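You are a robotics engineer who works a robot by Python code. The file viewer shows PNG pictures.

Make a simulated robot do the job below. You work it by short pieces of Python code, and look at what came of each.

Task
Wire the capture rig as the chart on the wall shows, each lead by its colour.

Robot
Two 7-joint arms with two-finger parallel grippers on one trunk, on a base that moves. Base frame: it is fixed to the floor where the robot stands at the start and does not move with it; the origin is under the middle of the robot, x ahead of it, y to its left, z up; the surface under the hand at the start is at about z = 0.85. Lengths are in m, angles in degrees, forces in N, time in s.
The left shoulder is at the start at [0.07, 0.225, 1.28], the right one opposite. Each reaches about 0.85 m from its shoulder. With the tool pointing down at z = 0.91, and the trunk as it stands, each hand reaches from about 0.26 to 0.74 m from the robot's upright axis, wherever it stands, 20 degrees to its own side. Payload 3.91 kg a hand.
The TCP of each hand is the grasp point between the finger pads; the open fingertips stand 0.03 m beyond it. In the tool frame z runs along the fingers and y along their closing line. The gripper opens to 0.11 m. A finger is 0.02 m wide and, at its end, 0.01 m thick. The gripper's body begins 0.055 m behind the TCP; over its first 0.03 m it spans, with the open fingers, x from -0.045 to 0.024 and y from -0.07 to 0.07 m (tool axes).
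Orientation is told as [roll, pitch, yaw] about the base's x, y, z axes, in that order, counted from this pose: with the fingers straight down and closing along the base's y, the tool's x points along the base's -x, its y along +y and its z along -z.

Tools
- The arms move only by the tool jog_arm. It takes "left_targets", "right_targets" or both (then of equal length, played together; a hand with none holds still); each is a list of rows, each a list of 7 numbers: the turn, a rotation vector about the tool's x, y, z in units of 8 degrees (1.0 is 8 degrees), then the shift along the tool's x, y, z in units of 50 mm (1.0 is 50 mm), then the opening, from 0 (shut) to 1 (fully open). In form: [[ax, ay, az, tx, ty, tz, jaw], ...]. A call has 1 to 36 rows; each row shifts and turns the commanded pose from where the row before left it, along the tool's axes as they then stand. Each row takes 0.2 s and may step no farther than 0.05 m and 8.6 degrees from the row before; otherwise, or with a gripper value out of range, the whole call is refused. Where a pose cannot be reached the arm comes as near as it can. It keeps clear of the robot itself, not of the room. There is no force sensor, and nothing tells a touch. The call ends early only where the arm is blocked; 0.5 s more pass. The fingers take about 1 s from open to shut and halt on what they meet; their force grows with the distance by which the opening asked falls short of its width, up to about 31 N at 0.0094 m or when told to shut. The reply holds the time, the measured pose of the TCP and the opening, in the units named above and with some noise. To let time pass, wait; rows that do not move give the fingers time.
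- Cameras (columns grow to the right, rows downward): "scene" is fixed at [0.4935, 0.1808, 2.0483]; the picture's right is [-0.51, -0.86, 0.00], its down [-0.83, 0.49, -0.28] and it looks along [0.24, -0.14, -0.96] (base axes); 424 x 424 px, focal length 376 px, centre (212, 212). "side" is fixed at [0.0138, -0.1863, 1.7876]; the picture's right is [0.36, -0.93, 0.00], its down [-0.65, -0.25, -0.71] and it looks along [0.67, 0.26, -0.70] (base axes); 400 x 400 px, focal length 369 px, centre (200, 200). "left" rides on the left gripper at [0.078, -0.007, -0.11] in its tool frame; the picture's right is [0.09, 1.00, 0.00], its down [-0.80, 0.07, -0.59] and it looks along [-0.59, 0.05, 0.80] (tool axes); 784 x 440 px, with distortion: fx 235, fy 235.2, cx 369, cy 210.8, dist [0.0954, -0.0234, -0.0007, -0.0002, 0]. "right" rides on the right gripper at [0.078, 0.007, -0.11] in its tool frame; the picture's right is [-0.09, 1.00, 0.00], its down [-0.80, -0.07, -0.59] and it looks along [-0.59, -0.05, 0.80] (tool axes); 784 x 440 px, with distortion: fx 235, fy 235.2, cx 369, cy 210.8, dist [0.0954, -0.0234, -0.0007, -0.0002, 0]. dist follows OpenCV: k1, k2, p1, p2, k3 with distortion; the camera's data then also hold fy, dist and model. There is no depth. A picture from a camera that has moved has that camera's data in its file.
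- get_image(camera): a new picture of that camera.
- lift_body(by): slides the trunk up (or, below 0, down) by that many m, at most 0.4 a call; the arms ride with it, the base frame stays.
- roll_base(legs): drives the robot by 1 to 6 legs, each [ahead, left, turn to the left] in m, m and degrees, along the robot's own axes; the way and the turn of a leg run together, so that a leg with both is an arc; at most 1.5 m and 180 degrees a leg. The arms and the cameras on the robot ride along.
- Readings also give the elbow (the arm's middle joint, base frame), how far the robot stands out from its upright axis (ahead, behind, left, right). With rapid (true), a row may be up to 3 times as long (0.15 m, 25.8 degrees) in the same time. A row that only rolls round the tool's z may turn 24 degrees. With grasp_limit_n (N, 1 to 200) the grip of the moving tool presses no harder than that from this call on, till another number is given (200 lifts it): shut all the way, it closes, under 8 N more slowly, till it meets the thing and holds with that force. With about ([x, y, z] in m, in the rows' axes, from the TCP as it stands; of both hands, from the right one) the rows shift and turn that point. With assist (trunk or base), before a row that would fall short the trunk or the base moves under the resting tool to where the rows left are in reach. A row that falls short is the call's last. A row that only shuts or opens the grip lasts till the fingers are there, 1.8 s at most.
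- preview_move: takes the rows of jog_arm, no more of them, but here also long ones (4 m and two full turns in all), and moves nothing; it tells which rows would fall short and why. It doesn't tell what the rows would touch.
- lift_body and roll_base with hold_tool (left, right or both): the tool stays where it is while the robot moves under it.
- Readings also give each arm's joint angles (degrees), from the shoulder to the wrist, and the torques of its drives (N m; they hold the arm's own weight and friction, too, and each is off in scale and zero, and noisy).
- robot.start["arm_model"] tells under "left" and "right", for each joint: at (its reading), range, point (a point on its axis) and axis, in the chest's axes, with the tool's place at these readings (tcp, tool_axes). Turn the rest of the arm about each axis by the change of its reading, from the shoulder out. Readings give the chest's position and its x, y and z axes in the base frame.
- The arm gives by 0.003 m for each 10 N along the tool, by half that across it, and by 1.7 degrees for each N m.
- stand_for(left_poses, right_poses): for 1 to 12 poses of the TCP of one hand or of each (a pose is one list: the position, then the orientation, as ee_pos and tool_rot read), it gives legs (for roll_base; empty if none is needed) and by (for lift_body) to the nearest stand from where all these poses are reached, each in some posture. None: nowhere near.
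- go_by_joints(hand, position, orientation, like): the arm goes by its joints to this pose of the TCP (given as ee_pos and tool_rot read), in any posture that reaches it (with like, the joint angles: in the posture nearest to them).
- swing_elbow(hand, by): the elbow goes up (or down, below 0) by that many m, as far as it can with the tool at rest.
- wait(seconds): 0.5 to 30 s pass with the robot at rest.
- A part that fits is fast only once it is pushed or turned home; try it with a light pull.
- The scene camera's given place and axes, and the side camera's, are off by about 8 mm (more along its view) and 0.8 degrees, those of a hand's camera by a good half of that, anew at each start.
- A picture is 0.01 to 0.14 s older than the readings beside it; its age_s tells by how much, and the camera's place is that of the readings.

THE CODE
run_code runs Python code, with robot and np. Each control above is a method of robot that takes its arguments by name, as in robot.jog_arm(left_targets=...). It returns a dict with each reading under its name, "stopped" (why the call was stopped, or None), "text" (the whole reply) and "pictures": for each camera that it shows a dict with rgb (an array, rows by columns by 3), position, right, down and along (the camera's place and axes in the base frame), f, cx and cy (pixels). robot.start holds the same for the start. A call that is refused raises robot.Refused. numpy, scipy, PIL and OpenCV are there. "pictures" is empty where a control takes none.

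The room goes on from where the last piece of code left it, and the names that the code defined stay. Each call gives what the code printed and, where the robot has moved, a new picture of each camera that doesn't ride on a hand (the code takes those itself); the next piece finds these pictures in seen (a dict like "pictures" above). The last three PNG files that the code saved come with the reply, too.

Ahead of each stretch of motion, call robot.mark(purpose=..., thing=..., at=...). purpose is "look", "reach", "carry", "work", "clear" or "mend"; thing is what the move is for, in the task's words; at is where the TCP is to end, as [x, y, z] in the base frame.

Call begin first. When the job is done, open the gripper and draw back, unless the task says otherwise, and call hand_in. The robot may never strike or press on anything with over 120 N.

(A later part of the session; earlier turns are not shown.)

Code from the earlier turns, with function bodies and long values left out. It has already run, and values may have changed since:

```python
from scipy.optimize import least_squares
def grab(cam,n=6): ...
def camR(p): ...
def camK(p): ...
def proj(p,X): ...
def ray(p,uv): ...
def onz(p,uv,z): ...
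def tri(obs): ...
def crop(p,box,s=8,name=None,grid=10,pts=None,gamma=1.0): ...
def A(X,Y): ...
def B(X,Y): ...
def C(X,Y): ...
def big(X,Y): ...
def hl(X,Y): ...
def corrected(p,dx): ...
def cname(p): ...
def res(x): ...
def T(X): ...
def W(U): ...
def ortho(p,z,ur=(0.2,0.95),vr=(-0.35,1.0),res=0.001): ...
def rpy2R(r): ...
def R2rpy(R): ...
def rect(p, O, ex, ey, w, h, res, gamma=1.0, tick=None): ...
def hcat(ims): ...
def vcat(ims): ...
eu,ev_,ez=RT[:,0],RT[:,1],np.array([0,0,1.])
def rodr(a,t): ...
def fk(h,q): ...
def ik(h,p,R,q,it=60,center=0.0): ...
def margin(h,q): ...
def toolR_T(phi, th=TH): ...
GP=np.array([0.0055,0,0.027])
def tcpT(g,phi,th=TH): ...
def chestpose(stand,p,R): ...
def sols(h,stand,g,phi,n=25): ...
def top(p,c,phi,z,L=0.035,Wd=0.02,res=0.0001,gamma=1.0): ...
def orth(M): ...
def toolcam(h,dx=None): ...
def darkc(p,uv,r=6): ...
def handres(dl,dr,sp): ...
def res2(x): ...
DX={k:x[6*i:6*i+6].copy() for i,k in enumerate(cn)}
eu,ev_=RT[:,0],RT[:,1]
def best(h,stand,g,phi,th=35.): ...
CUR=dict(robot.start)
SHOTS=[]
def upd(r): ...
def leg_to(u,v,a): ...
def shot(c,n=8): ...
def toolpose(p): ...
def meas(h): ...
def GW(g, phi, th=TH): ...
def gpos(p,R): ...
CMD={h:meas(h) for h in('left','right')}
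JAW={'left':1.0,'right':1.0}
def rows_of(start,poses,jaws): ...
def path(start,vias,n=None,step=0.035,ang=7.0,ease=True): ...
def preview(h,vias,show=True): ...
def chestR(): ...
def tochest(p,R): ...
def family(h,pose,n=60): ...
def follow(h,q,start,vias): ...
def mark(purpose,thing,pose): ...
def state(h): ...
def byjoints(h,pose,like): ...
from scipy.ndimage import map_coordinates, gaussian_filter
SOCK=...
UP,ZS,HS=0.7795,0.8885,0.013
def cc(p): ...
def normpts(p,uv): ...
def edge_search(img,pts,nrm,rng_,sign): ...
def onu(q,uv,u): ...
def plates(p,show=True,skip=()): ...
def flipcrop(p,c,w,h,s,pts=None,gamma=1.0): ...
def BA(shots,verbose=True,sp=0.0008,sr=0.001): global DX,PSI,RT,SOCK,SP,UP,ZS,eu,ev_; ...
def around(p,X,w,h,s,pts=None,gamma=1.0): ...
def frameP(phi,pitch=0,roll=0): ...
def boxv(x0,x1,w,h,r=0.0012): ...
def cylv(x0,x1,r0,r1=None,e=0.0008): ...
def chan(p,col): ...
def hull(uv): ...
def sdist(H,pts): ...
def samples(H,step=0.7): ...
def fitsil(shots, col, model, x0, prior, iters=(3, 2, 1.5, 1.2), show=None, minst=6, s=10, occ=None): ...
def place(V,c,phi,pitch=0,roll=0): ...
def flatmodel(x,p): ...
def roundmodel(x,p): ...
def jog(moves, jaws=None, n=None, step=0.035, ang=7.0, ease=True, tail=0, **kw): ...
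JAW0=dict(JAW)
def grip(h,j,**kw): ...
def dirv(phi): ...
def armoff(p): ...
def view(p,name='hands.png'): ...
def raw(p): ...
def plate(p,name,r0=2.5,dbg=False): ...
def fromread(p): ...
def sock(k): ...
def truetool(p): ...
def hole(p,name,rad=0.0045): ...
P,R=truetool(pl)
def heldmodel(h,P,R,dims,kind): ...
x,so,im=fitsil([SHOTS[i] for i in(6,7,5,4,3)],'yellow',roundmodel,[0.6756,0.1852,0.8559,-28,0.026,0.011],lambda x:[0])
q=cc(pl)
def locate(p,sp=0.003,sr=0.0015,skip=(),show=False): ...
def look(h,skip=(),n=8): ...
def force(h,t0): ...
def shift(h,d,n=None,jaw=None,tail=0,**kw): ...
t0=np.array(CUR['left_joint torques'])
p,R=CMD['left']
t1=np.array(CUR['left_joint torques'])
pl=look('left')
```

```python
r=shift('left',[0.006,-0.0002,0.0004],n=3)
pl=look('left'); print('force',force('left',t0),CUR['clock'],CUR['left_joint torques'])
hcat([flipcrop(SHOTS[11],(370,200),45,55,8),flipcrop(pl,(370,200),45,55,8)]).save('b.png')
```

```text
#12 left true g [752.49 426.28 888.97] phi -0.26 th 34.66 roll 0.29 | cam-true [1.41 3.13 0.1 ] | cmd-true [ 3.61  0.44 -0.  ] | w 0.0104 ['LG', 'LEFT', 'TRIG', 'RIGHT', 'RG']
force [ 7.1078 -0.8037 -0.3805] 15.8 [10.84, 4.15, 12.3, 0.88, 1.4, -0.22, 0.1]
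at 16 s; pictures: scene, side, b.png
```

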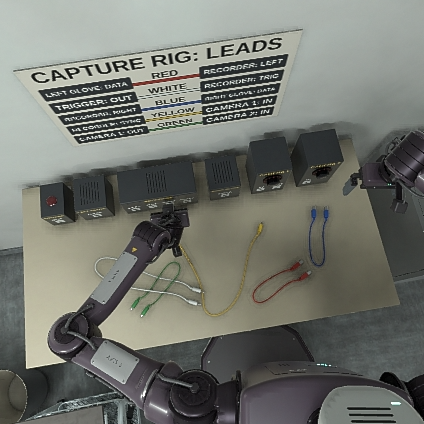

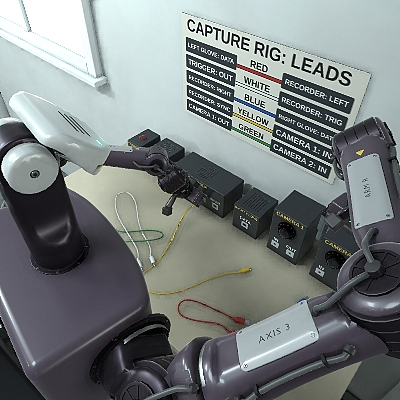

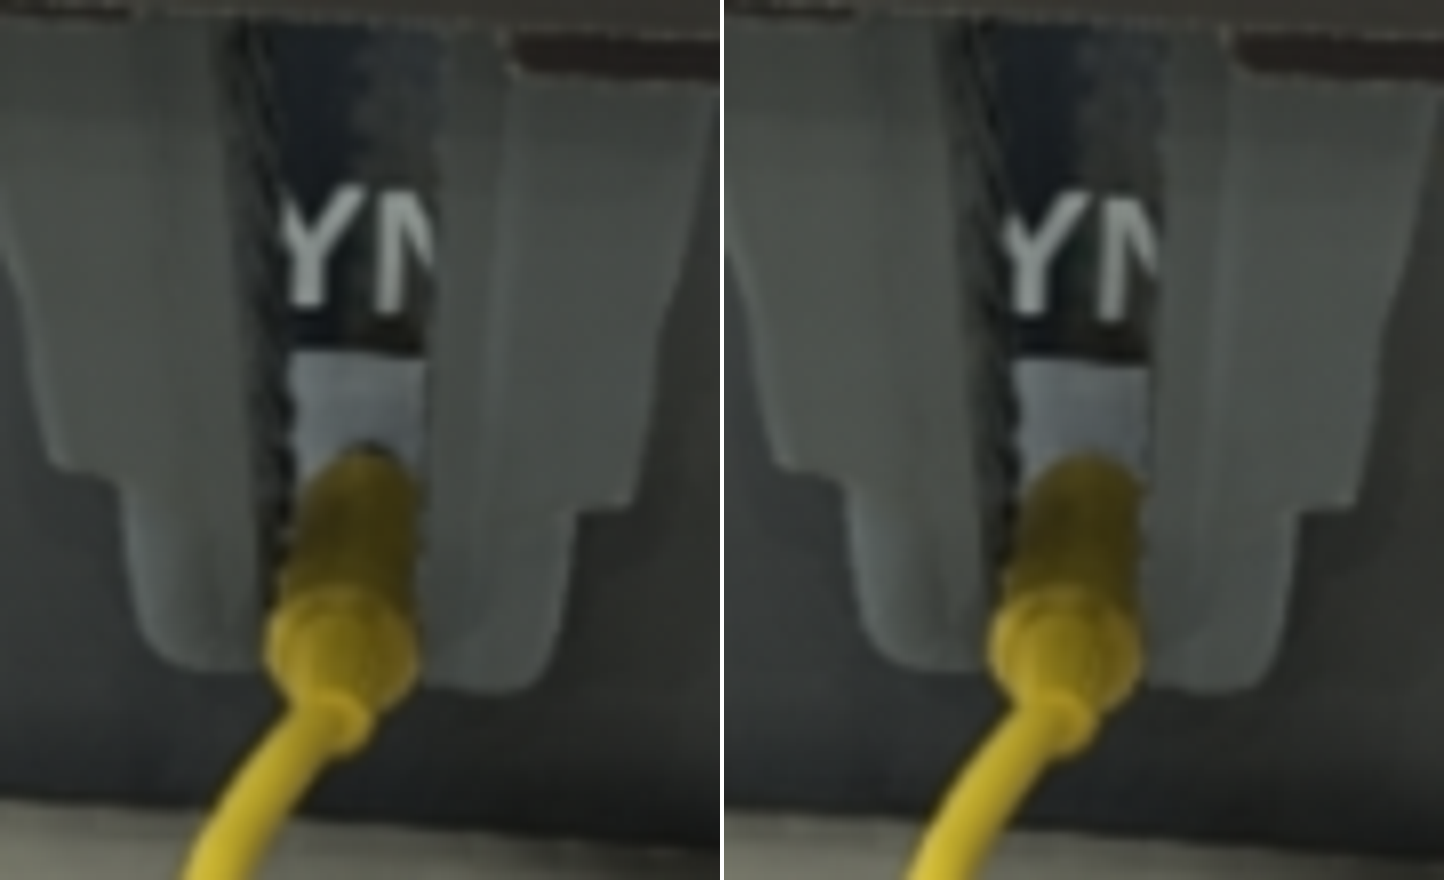

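```python
locate(SHOTS[12],show=True); locate(SHOTS[11],show=True)
r=shift('left',[0.004,0.0,0.0],n=2)
pl=look('left'); print('force',force('left',t0),CUR['clock'],CUR['left_joint torques']); locate(pl,show=True)
hcat([flipcrop(SHOTS[12],(370,200),45,55,8),flipcrop(pl,(370,200),45,55,8)]).save('b.png')
```

```text
['LG', 'LEFT', 'TRIG', 'RIGHT', 'RG'] [ 0.   0.4  0.3 -0.7 -1.8  0.4  1.2 -0.4 -0.2  0.2 -1.  -0.2 -0.5  0.  -0.4  0.4]
['LG', 'LEFT', 'TRIG', 'RIGHT', 'RG'] [ 0.2  0.1  0.  -0.2 -1.   0.5  0.7 -0.5 -0.1  0.  -0.6 -0.2 -0.6 -0.1  0.7  1.5]
#13 left true g [754.31 426.26 889.02] phi -0.37 th 34.50 roll 0.39 | cam-true [ 1.72  2.41 -0.92] | cmd-true [ 5.79  0.47 -0.05] | w 0.0104 ['LG', 'LEFT', 'TRIG', 'RIGHT', 'RG']
force [11.3517 -1.409  -2.4796] 16.6 [11.61, 3.61, 12.47, 0.07, 1.77, -0.48, 0.1]
['LG', 'LEFT', 'TRIG', 'RIGHT', 'RG'] [ 0.4  0.2 -0.6 -0.7 -0.7  0.6  2.6 -0.3 -0.2  0.1 -0.8  0.1 -0.7 -0.1  0.5  0.6]
at 17 s; pictures: scene, side, b.png
```

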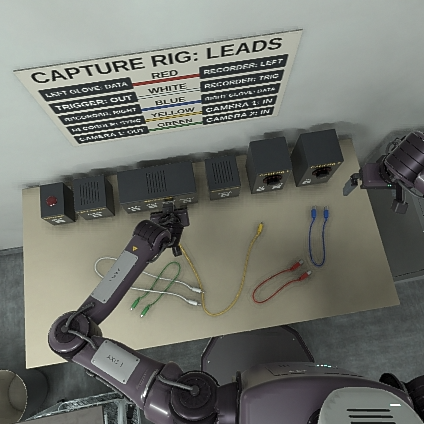

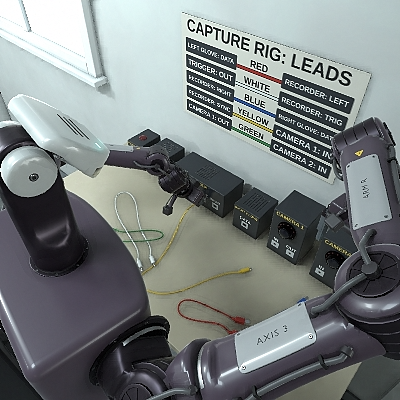

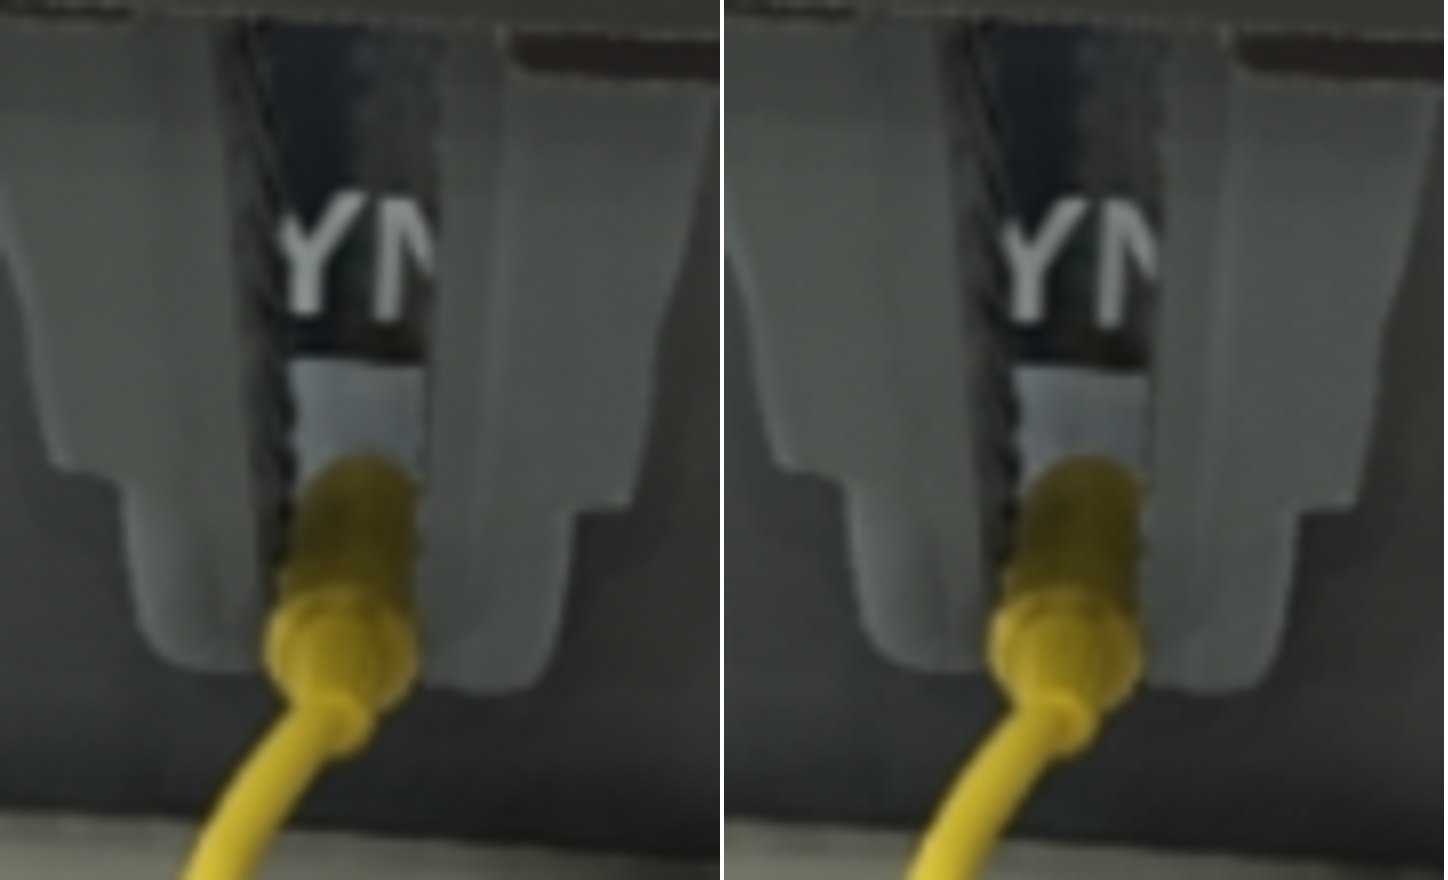

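```python
r=shift('left',[0.008,0.0,0.0],n=3)
pl=look('left'); print('force',force('left',t0),CUR['clock'],CUR['left_joint torques']); locate(pl,show=True)
hcat([flipcrop(SHOTS[13],(370,200),45,55,8),flipcrop(pl,(370,200),45,55,8)]).save('b.png')
```

```text
#14 left true g [758.59 426.3  889.16] phi -0.43 th 34.15 roll 0.47 | cam-true [0.97 1.45 0.12] | cmd-true [ 9.5   0.43 -0.19] | w 0.0104 ['LG', 'LEFT', 'TRIG', 'RIGHT', 'RG']
force [15.7743 -1.7065 -1.9276] 17.5 [13.31, 3.49, 14.22, -0.55, 2.55, -0.69, 0.11]
['LG', 'LEFT', 'TRIG', 'RIGHT', 'RG'] [ 0.3 -0.  -2.3  0.1  0.2  0.1  1.  -0.3 -0.3  0.  -0.4 -0.2 -0.3  0.  -0.6  0.6]
at 17 s; pictures: scene, side, b.png
```

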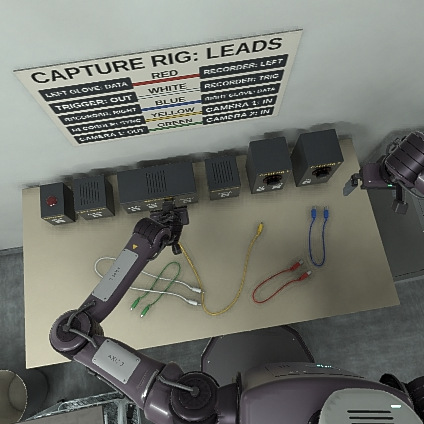

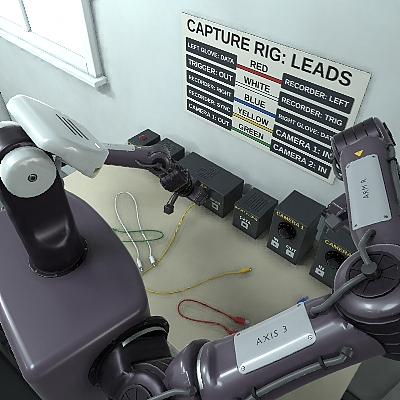

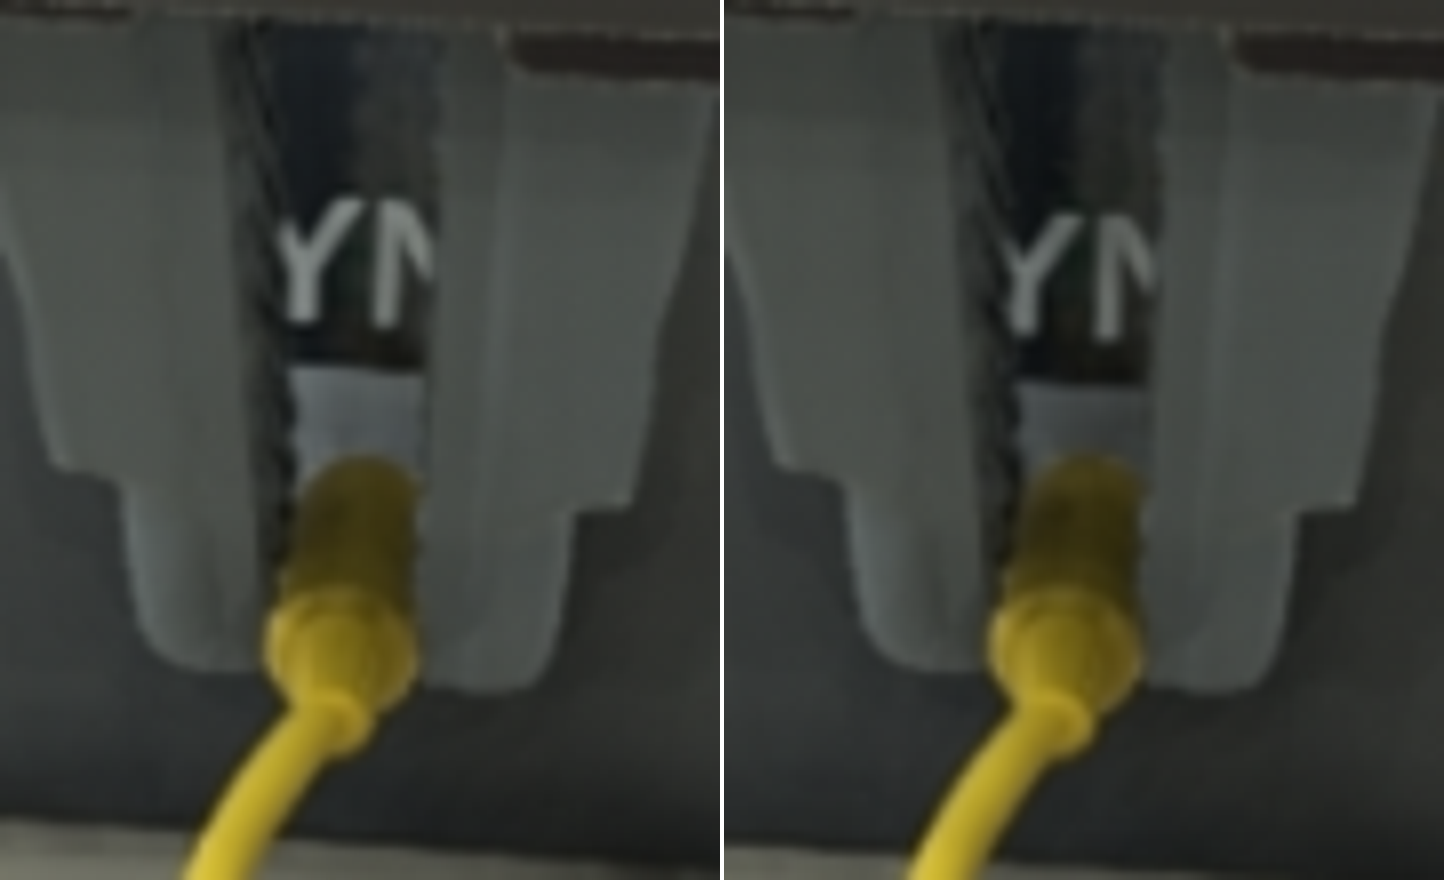

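```python
r=shift('left',[0.004,0.0,0.0],n=2)
pl=look('left'); print('force',force('left',t0),CUR['clock'],CUR['left_joint torques']); locate(pl,show=True)
hcat([flipcrop(SHOTS[14],(370,200),45,55,8),flipcrop(pl,(370,200),45,55,8)]).save('b.png')
```

```text
#15 left true g [758.69 426.33 889.13] phi -0.40 th 33.81 roll 0.57 | cam-true [1.4  1.6  0.46] | cmd-true [13.41  0.39 -0.16] | w 0.0104 ['LG', 'LEFT', 'TRIG', 'RIGHT', 'RG']
force [21.1012 -2.8761 -4.3456] 18.0 [13.85, 2.68, 15.23, -1.28, 3.22, -0.7, 0.04]
['LG', 'LEFT', 'TRIG', 'RIGHT', 'RG'] [ 0.4 -0.2 -2.4  0.  -0.1  0.1  3.   0.2 -0.3 -0.1 -0.5 -0.3 -0.4  0.  -0.  -0.3]
at 18 s; pictures: scene, side, b.png
```

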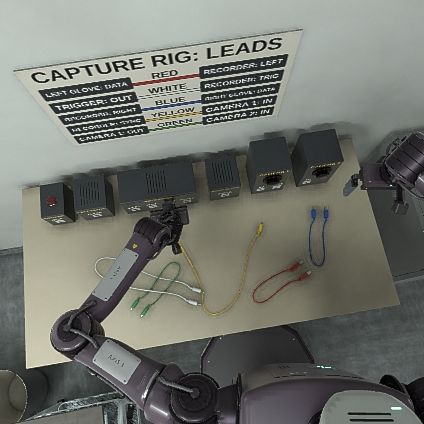

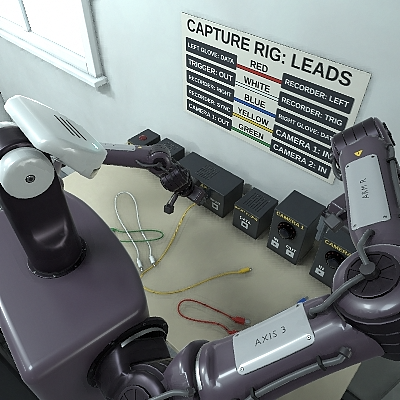

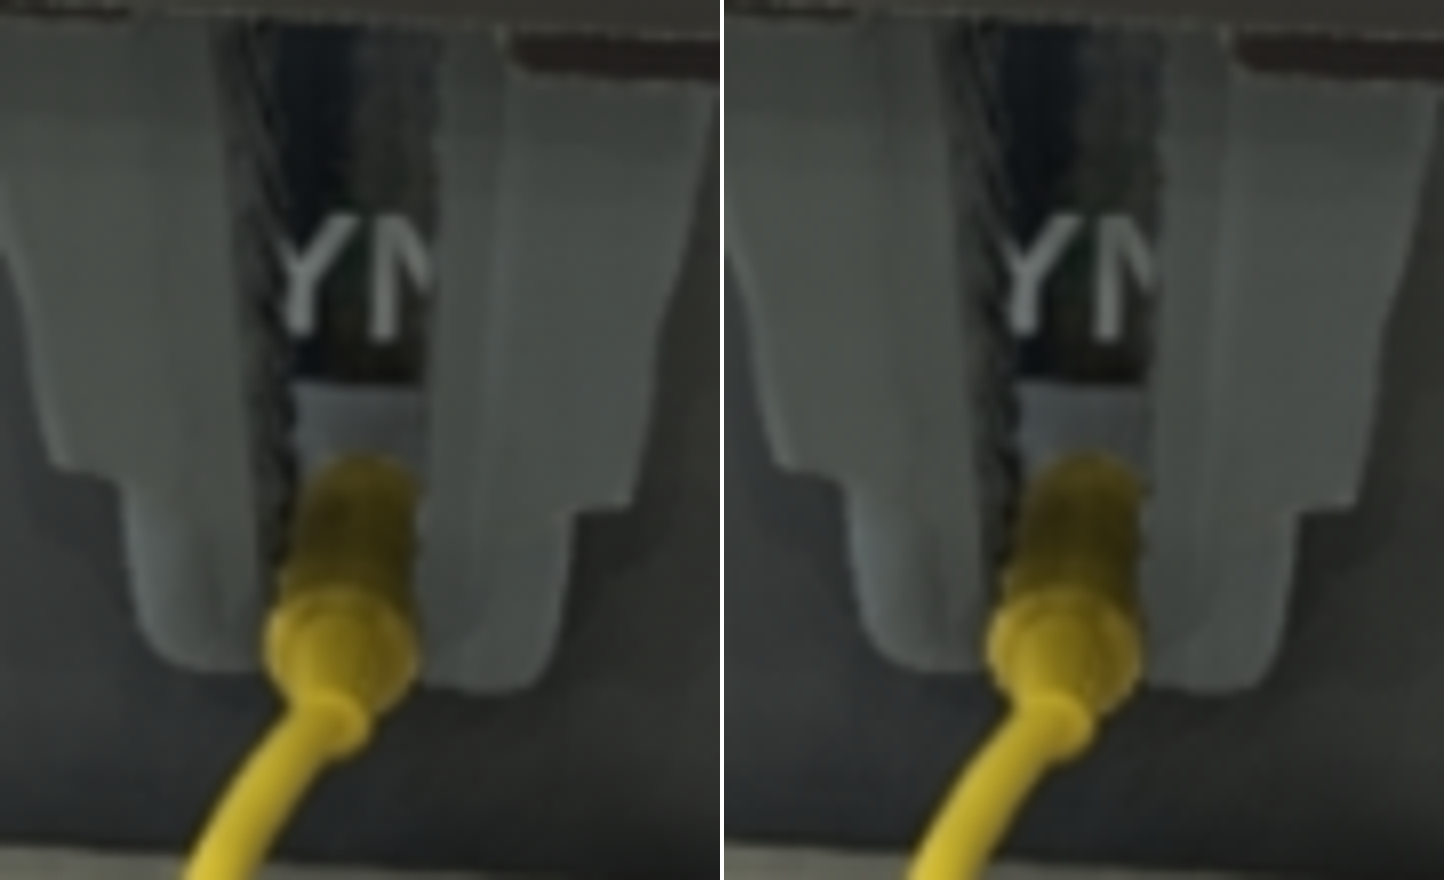

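```python
r=shift('left',[-0.0162,0.0,0.0],n=4)
pl=look('left'); print('force',force('left',t0),CUR['clock'],CUR['left_joint torques'])
hcat([flipcrop(SHOTS[15],(370,200),45,55,8),flipcrop(pl,(370,200),45,55,8)]).save('b.png')
```

```text
#16 left true g [758.69 426.17 888.45] phi -0.07 th 35.08 roll 0.40 | cam-true [ 1.41  3.11 -0.96] | cmd-true [-2.79  0.56  0.52] | w 0.0104 ['LG', 'LEFT', 'TRIG', 'RIGHT', 'RG']
force [-0.5668 -1.5404 -1.5873] 18.9 [8.43, 3.51, 8.29, 2.6, 0.36, 0.2, 0.01]
at 19 s; pictures: scene, side, b.png
```

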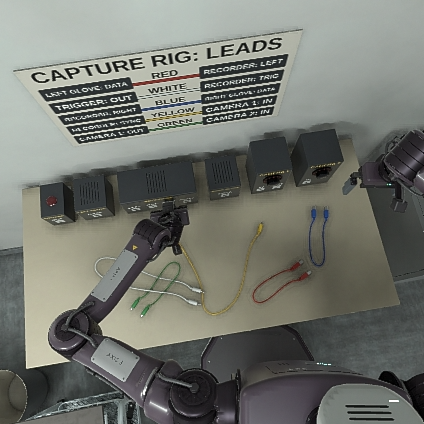

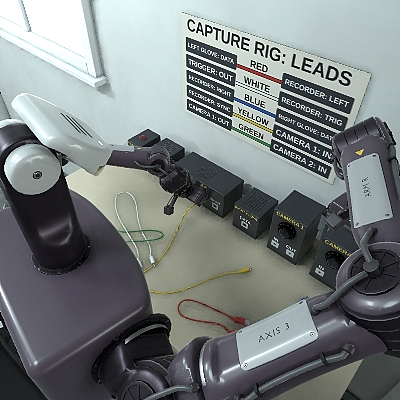

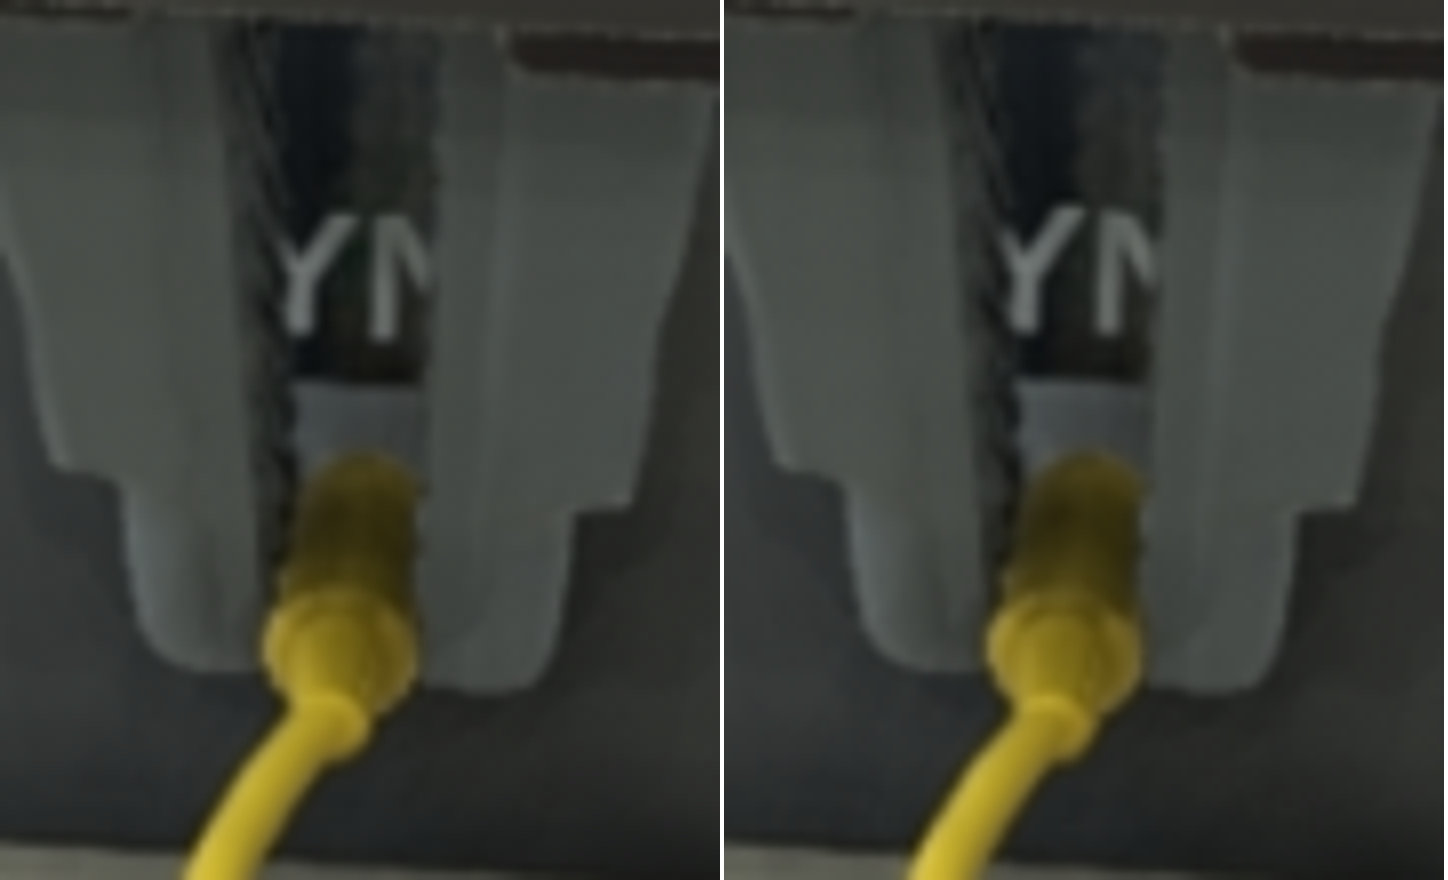

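```python
r=shift('left',[-0.002,0.0,0.0],n=2)
pl=look('left'); print('force',force('left',t0),CUR['clock'],CUR['left_joint torques'])
sc2=shot('scene'); ortho(cc(sc2),0.855).save('a.png')
```

```text
#17 left true g [758.59 426.25 888.39] phi -0.10 th 35.28 roll 0.24 | cam-true [ 1.63  2.67 -0.55] | cmd-true [-4.69  0.47  0.58] | w 0.0104 ['LG', 'LEFT', 'TRIG', 'RIGHT', 'RG']
force [-5.0297 -0.2891  1.1498] 19.5 [7.74, 4.4, 8.39, 3.2, -0.13, 0.17, 0.06]
at 20 s; pictures: scene, side, a.png
```

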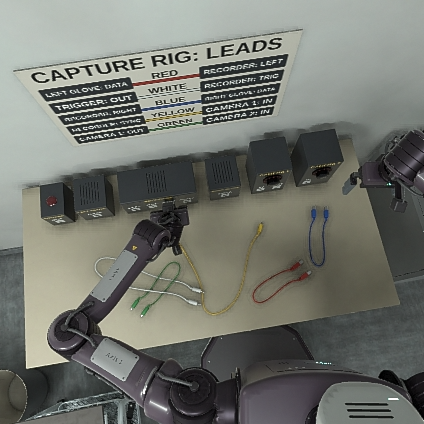

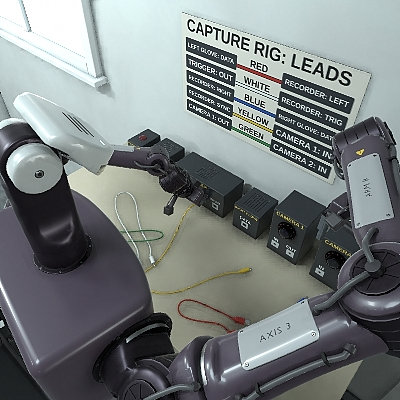

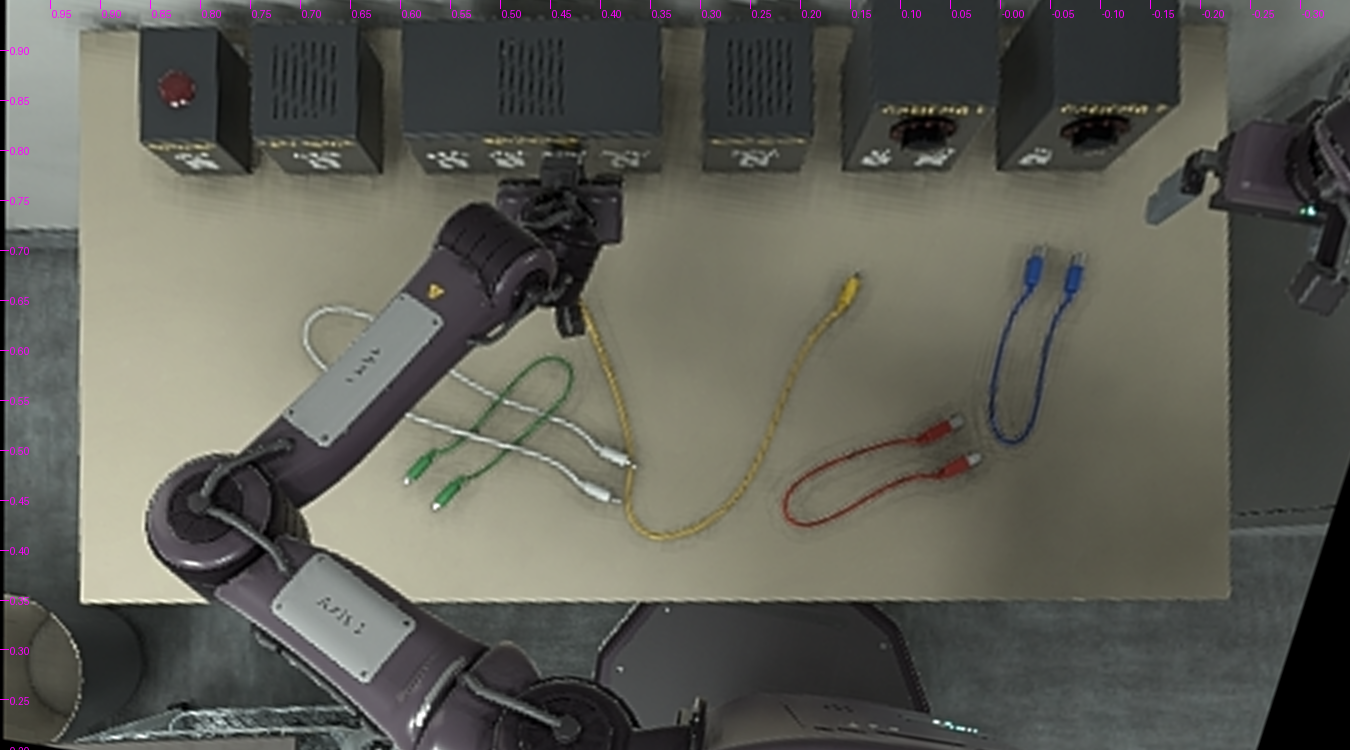

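```python
def release(h,thing,to,phi=0,op=0.26,relax=0.003,end_op=None):
    p,R=CMD[h]; p1=p+W([relax,0,0]); mark('clear',thing,GW(to,phi))
    r=upd(robot.jog_arm(**{h+'_targets':rows_of(CMD[h],[(p1,R),(p1,R)],[op,op])})); CMD[h]=(p1,R); JAW[h]=JAW0[h]=op
    print('opened',CUR[h+'_grip_width'])
    if CUR[h+'_grip_width']<op*0.11-0.004: upd(robot.wait(seconds=0.5))
    return jog({h:[(p1-R[:,2]*0.025,R),GW(to,phi)]},None if end_op is None else {h:lambda i,n:op if i<2 else end_op})
r=release('left','yellow lead',(0.70,0.40,0.95))
pl=look('left'); view(pl); print(CUR['clock'])
x,so,im=fitsil([pl],'yellow',roundmodel,[UP-0.013,SOCK['SYNC'],ZS,0,0.026,0.0112],lambda x:[(x[2]-ZS)/0.0001,(x[4]-0.0262)/0.0001],show=True); print('seated plug',np.round(x*[1e3,1e3,1e3,1,1e3,1e3],2),'front',x[0]+x[4]/2); im.save('a.png')
x,so,im=fitsil([sc2],'yellow',roundmodel,[0.658,0.15,0.856,-27,0.026,0.0112],lambda x:[(x[2]-0.856)/0.0001,(x[4]-0.0262)/0.0001,(x[5]-0.0112)/0.0001]); print('y2',x)
y2=np.array([0.6575,0.149,0.856]); HR=GW(y2-0.035*dirv(-27.7)+[0,0,0.07],-27.7)
VR=[GW(y2,-27),GW((0.76,0.128,0.89),0),GW((0.62,-0.2,0.96),-10),GW((0.664,-0.074,0.856),-12),GW((0.76,0.246,0.89),0)]
q0=np.array(CUR['right_joint angles']); h='right'
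for q in sorted(family(h,HR),key=lambda q:q[0]):
    ms,qs=follow(h,q,HR,VR)
    pts=T(np.array([chestR()@fk(h,q0+(q-q0)*t)[0]+CUR['chest position'] for t in np.linspace(0,1,11)]))
    print(h,np.round(q),int(margin(h,q)),ms,'umax %.2f v %.2f %.2f zmin %.2f'%(pts[:,0].max(),pts[:,1].min(),pts[:,1].max(),pts[:,2].min()))
```

```text
opened 0.029
#19 left true g [701.4  398.22 950.71] phi -0.03 th 35.25 roll 0.14 | cam-true [-0.35  0.81 -0.54] | cmd-true [-1.4   1.78 -0.71] | w 0.029 ['TRIGGER', 'LG', 'LEFT', 'TRIG', 'RIGHT', 'RG', 'C1IN']
22.5
seated plug [763.29 426.19 889.44   0.92  26.21  11.24] front 0.7763898804555144
y2 [  0.6573   0.1521   0.856  -26.3405   0.0262   0.0112]
right [  29.   -5.  -47.   89.  -64. -106.  125.] 9 [15, 21, 27, 32, 12] umax 0.69 v -0.09 0.22 zmin 0.95
right [  30.   -1.  -52.   93.  -48. -103.  114.] 12 [17, 29, 21, 27, 13] umax 0.69 v -0.09 0.23 zmin 0.95
right [  31.    2.  -57.   95.  -32. -101.  103.] 13 [18, 29, 14, 18, 13] umax 0.70 v -0.09 0.23 zmin 0.95
right [  35.    6.  -67.   96.    0. -100.   81.] 14 [18, 26, 13, 19, 12] umax 0.73 v -0.09 0.23 zmin 0.95
right [  41.    6.  -78.   95.   34. -102.   59.] 13 [17, 20, 12, 17, 8] umax 0.76 v -0.09 0.23 zmin 0.95
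right [  46.    4.  -86.   91.   55. -104.   44.] 11 [16, 15, 12, 15, 5] umax 0.78 v -0.09 0.23 zmin 0.95
at 23 s; pictures: scene, side, hands.png, a.png
```

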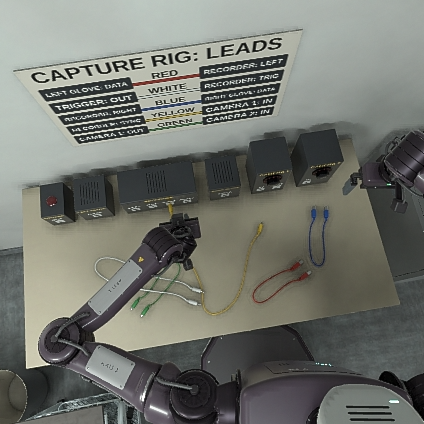

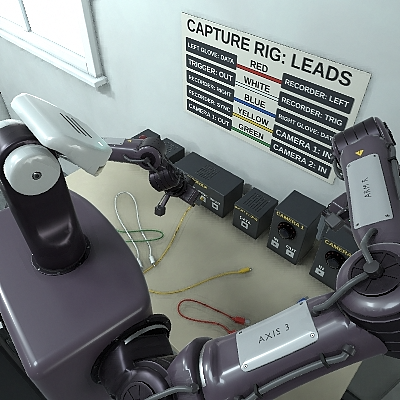

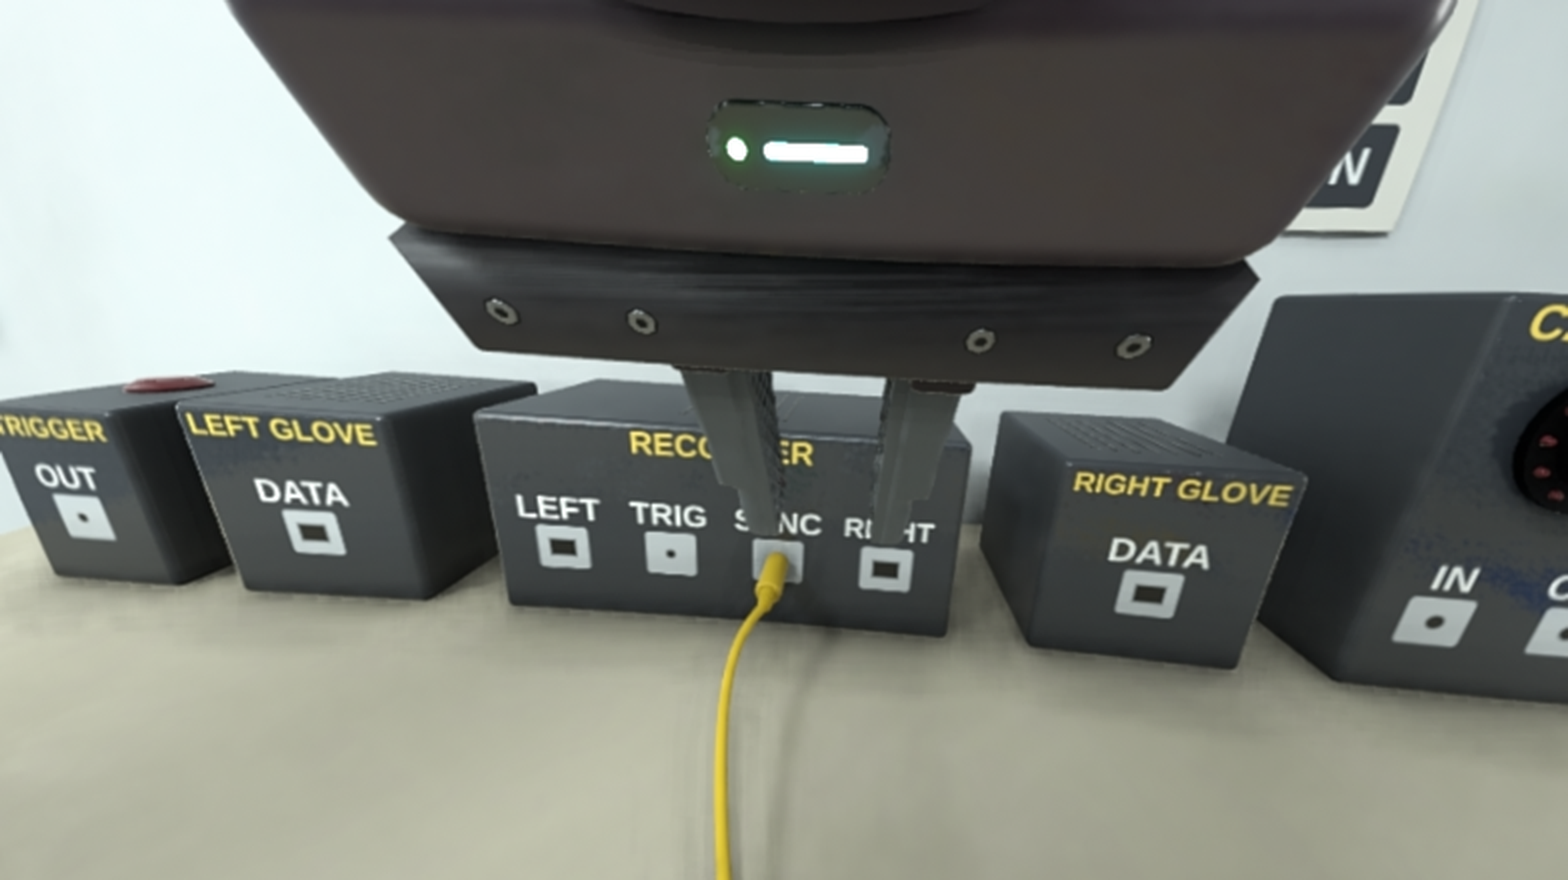

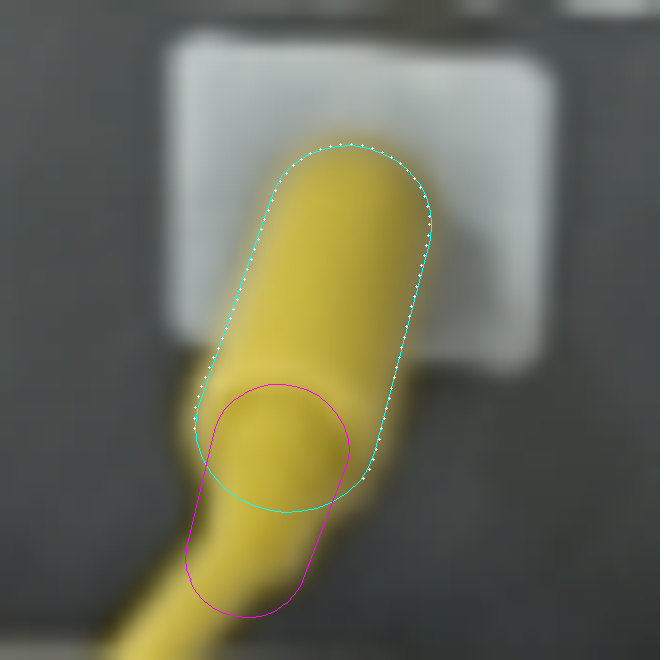

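```python
q,e=ik('right',*tochest(*HR),[30,-1,-52,93,-48,-103,114]); print(q,e)
wT=lambda X:np.round(T(chestR()@X+CUR['chest position']),2)
for t in np.linspace(0,1,9):
    p,R,_,Pj=fk('right',q0+(q-q0)*t); print(wT(p+R[:,2]*0.03),wT(p+R@[0.078,0,-0.11]),wT(p+R@[-0.045,0,-0.07]),wT(Pj[5]),wT(Pj[4]),wT(Pj[3]))
p,R,_,Pj=fk('left',np.array(CUR['left_joint angles'])); print('left',wT(p),wT(Pj[5]),wT(Pj[4]),wT(Pj[3]))
```

```text
[  29.9928   -0.7976  -51.8681   92.5416  -47.797  -102.9297  114.3062] 3.171883672240858e-05
[ 0.63 -0.09  1.17] [ 0.55 -0.07  1.31] [ 0.68 -0.1   1.27] [ 0.63 -0.09  1.39] [ 0.6  -0.05  1.45] [ 0.36 -0.19  1.46]
[ 0.67 -0.04  1.1 ] [ 0.58 -0.04  1.23] [ 0.7  -0.03  1.2 ] [ 0.64 -0.02  1.32] [ 0.62 -0.    1.38] [ 0.4  -0.18  1.41]
[0.69 0.03 1.04] [0.59 0.01 1.16] [0.71 0.04 1.15] [0.64 0.04 1.25] [0.62 0.04 1.32] [ 0.43 -0.17  1.36]
[0.71 0.1  1.  ] [0.58 0.07 1.1 ] [0.71 0.12 1.11] [0.62 0.09 1.2 ] [0.61 0.08 1.27] [ 0.44 -0.15  1.3 ]
[0.71 0.17 0.98] [0.57 0.13 1.05] [0.69 0.17 1.08] [0.59 0.14 1.16] [0.59 0.11 1.23] [ 0.45 -0.14  1.23]
[0.7  0.22 0.97] [0.56 0.18 1.03] [0.67 0.21 1.08] [0.56 0.18 1.14] [0.57 0.14 1.2 ] [ 0.44 -0.12  1.17]
[0.69 0.23 0.97] [0.54 0.22 1.02] [0.66 0.22 1.07] [0.54 0.21 1.13] [0.55 0.15 1.17] [ 0.41 -0.1   1.12]
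[0.67 0.21 0.96] [0.52 0.23 1.01] [0.64 0.21 1.06] [0.53 0.22 1.12] [0.54 0.15 1.14] [ 0.37 -0.07  1.07]
[0.63 0.16 0.93] [0.5  0.23 1.  ] [0.61 0.17 1.03] [0.52 0.22 1.11] [0.52 0.15 1.11] [ 0.33 -0.05  1.03]
left [0.69 0.4  0.98] [0.58 0.4  1.13] [0.57 0.44 1.2 ] [0.39 0.66 1.22]
at 23 s; pictures: none, as the robot has not moved
```

```python
mark('reach','yellow lead',GW(y2,-27.7))
r=byjoints('right',HR,q); print(CUR['clock'],CUR['right_joint angles'])
pr=look('right'); view(pr); locate(pr,show=True)
x,so,im=fitsil([pr],'yellow',roundmodel,[*y2,-27.7,0.026,0.0112],lambda x:[(x[2]-0.8562)/0.0001,(x[4]-0.0262)/0.0003],show=True); print(np.round(x*[1e3,1e3,1e3,1,1e3,1e3],2),so.cost); im.save('a.png')
```

```text
27.1 [29.6, 0.1, -52.1, 93.9, -46.0, -103.0, 112.8]
#20 right true g [626.72 164.59 925.46] phi -27.80 th 35.05 roll 0.06 | cam-true [-0.56  1.17 -0.29] | cmd-true [-0.21  0.68  0.54] | w 0.11 ['C1IN', 'C1OUT', 'C2IN']
['C1IN', 'C1OUT', 'C2IN'] [-0.5 -0.4  1.4  1.1 -0.4 -0.5 -0.2  0.2  0.3  0.  -0.1  0.1]
[658.14 149.46 856.2  -28.29  26.21  11.17] 1.656270423138328
at 27 s; pictures: scene, side, hands.png, a.png
```

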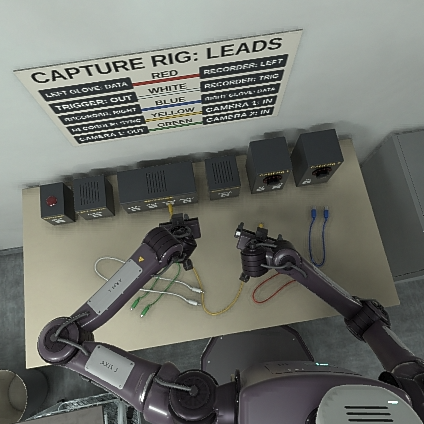

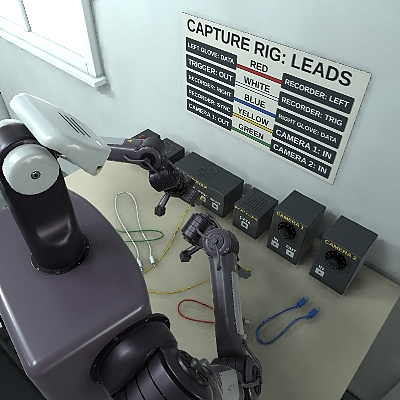

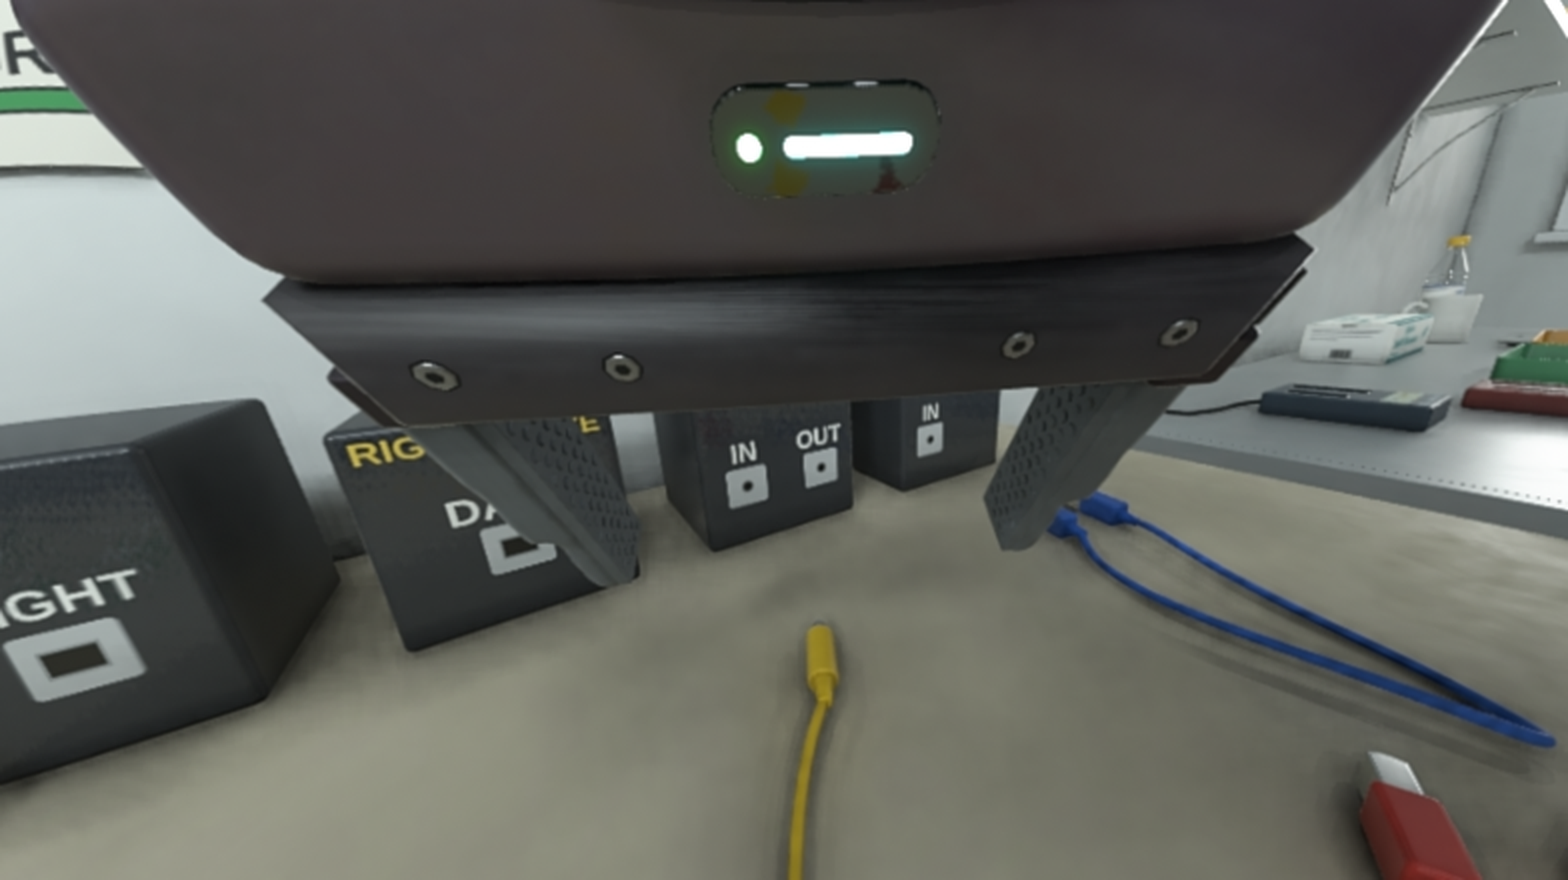

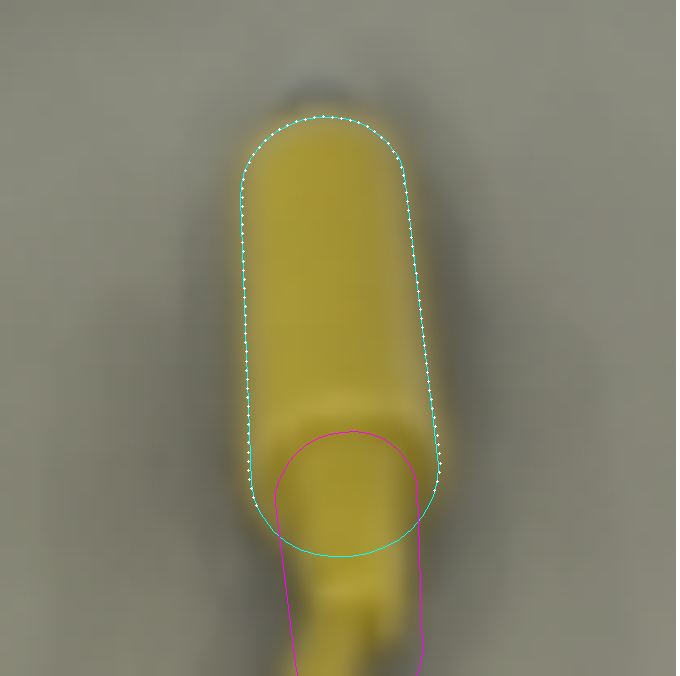

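```python
def coff(h,p): return gpos(*CMD[h])[0]-p['g']
def descend(h,p,c,phi,thing,back=0.005,z=0.8563,op=0.26,n=8):
    g=np.array(c)-back*dirv(phi); g[2]=z; g=g+coff(h,p); G=GW(g,phi); mark('reach',thing,G)
    return jog({h:[GW(g-0.005*dirv(phi)+[0,0,0.022],phi),G]},{h:op},n=n)
Y2=x.copy(); r=descend('right',pr,Y2[:3],Y2[3],'yellow lead')
pr=look('right'); view(pr); print(CUR['right_joint angles'],CUR['right_elbow'])
def inhand(p,col,kind,dims,x0=(0.005,0,0),zs=(0,),Dfix=None):
    P_,R_=truetool(p); out=[]
    if Dfix:
        x,so,im=fitsil([p],col,heldmodel(p['cam'],P_,R_,dims,kind),[*x0,0,0,Dfix],lambda x:[x[4]/0.1,(x[5]-Dfix)/0.00001],show=True); print(' D fixed',np.round(x*[1e3,1e3,1e3,1,1,1e3],2),round(so.cost,2))
    for z in zs:
        x,so,im=fitsil([p],col,heldmodel(p['cam'],P_,R_,dims,kind),[x0[0],x0[1],z,0,0,dims[1]],lambda x:[x[4]/0.1,(x[2]-z)/0.00001],show=True); print(' z fixed',np.round(x*[1e3,1e3,1e3,1,1,1e3],2),round(so.cost,2))
    return x,im
x,im=inhand(pr,'yellow','round',(0.026,0.0113),zs=(-0.0005,0.0005,0),Dfix=0.01135)
hcat([im,flipcrop(pr,(370,175),40,40,9)]).save('a.png')
```

```text
#21 right true g [653.98 151.84 857.17] phi -28.29 th 34.92 roll -0.04 | cam-true [ 0.  0. -0.] | cmd-true [-0.45  0.67 -0.32] | w 0.0287 []
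[37.3, 4.8, -63.0, 82.6, -40.7, -88.9, 118.3] [0.2985, -0.1999, 1.0454]
 D fixed [ 3.43  0.62 -0.57  0.23  0.   11.35] 1.52
 z fixed [ 3.31  0.63 -0.5   0.24  0.   11.33] 1.55
 z fixed [ 1.38  0.68  0.5   0.23 -0.01 11.14] 1.57
 z fixed [ 2.35  0.65  0.    0.23 -0.   11.23] 1.57
at 29 s; pictures: scene, side, hands.png, a.png
```

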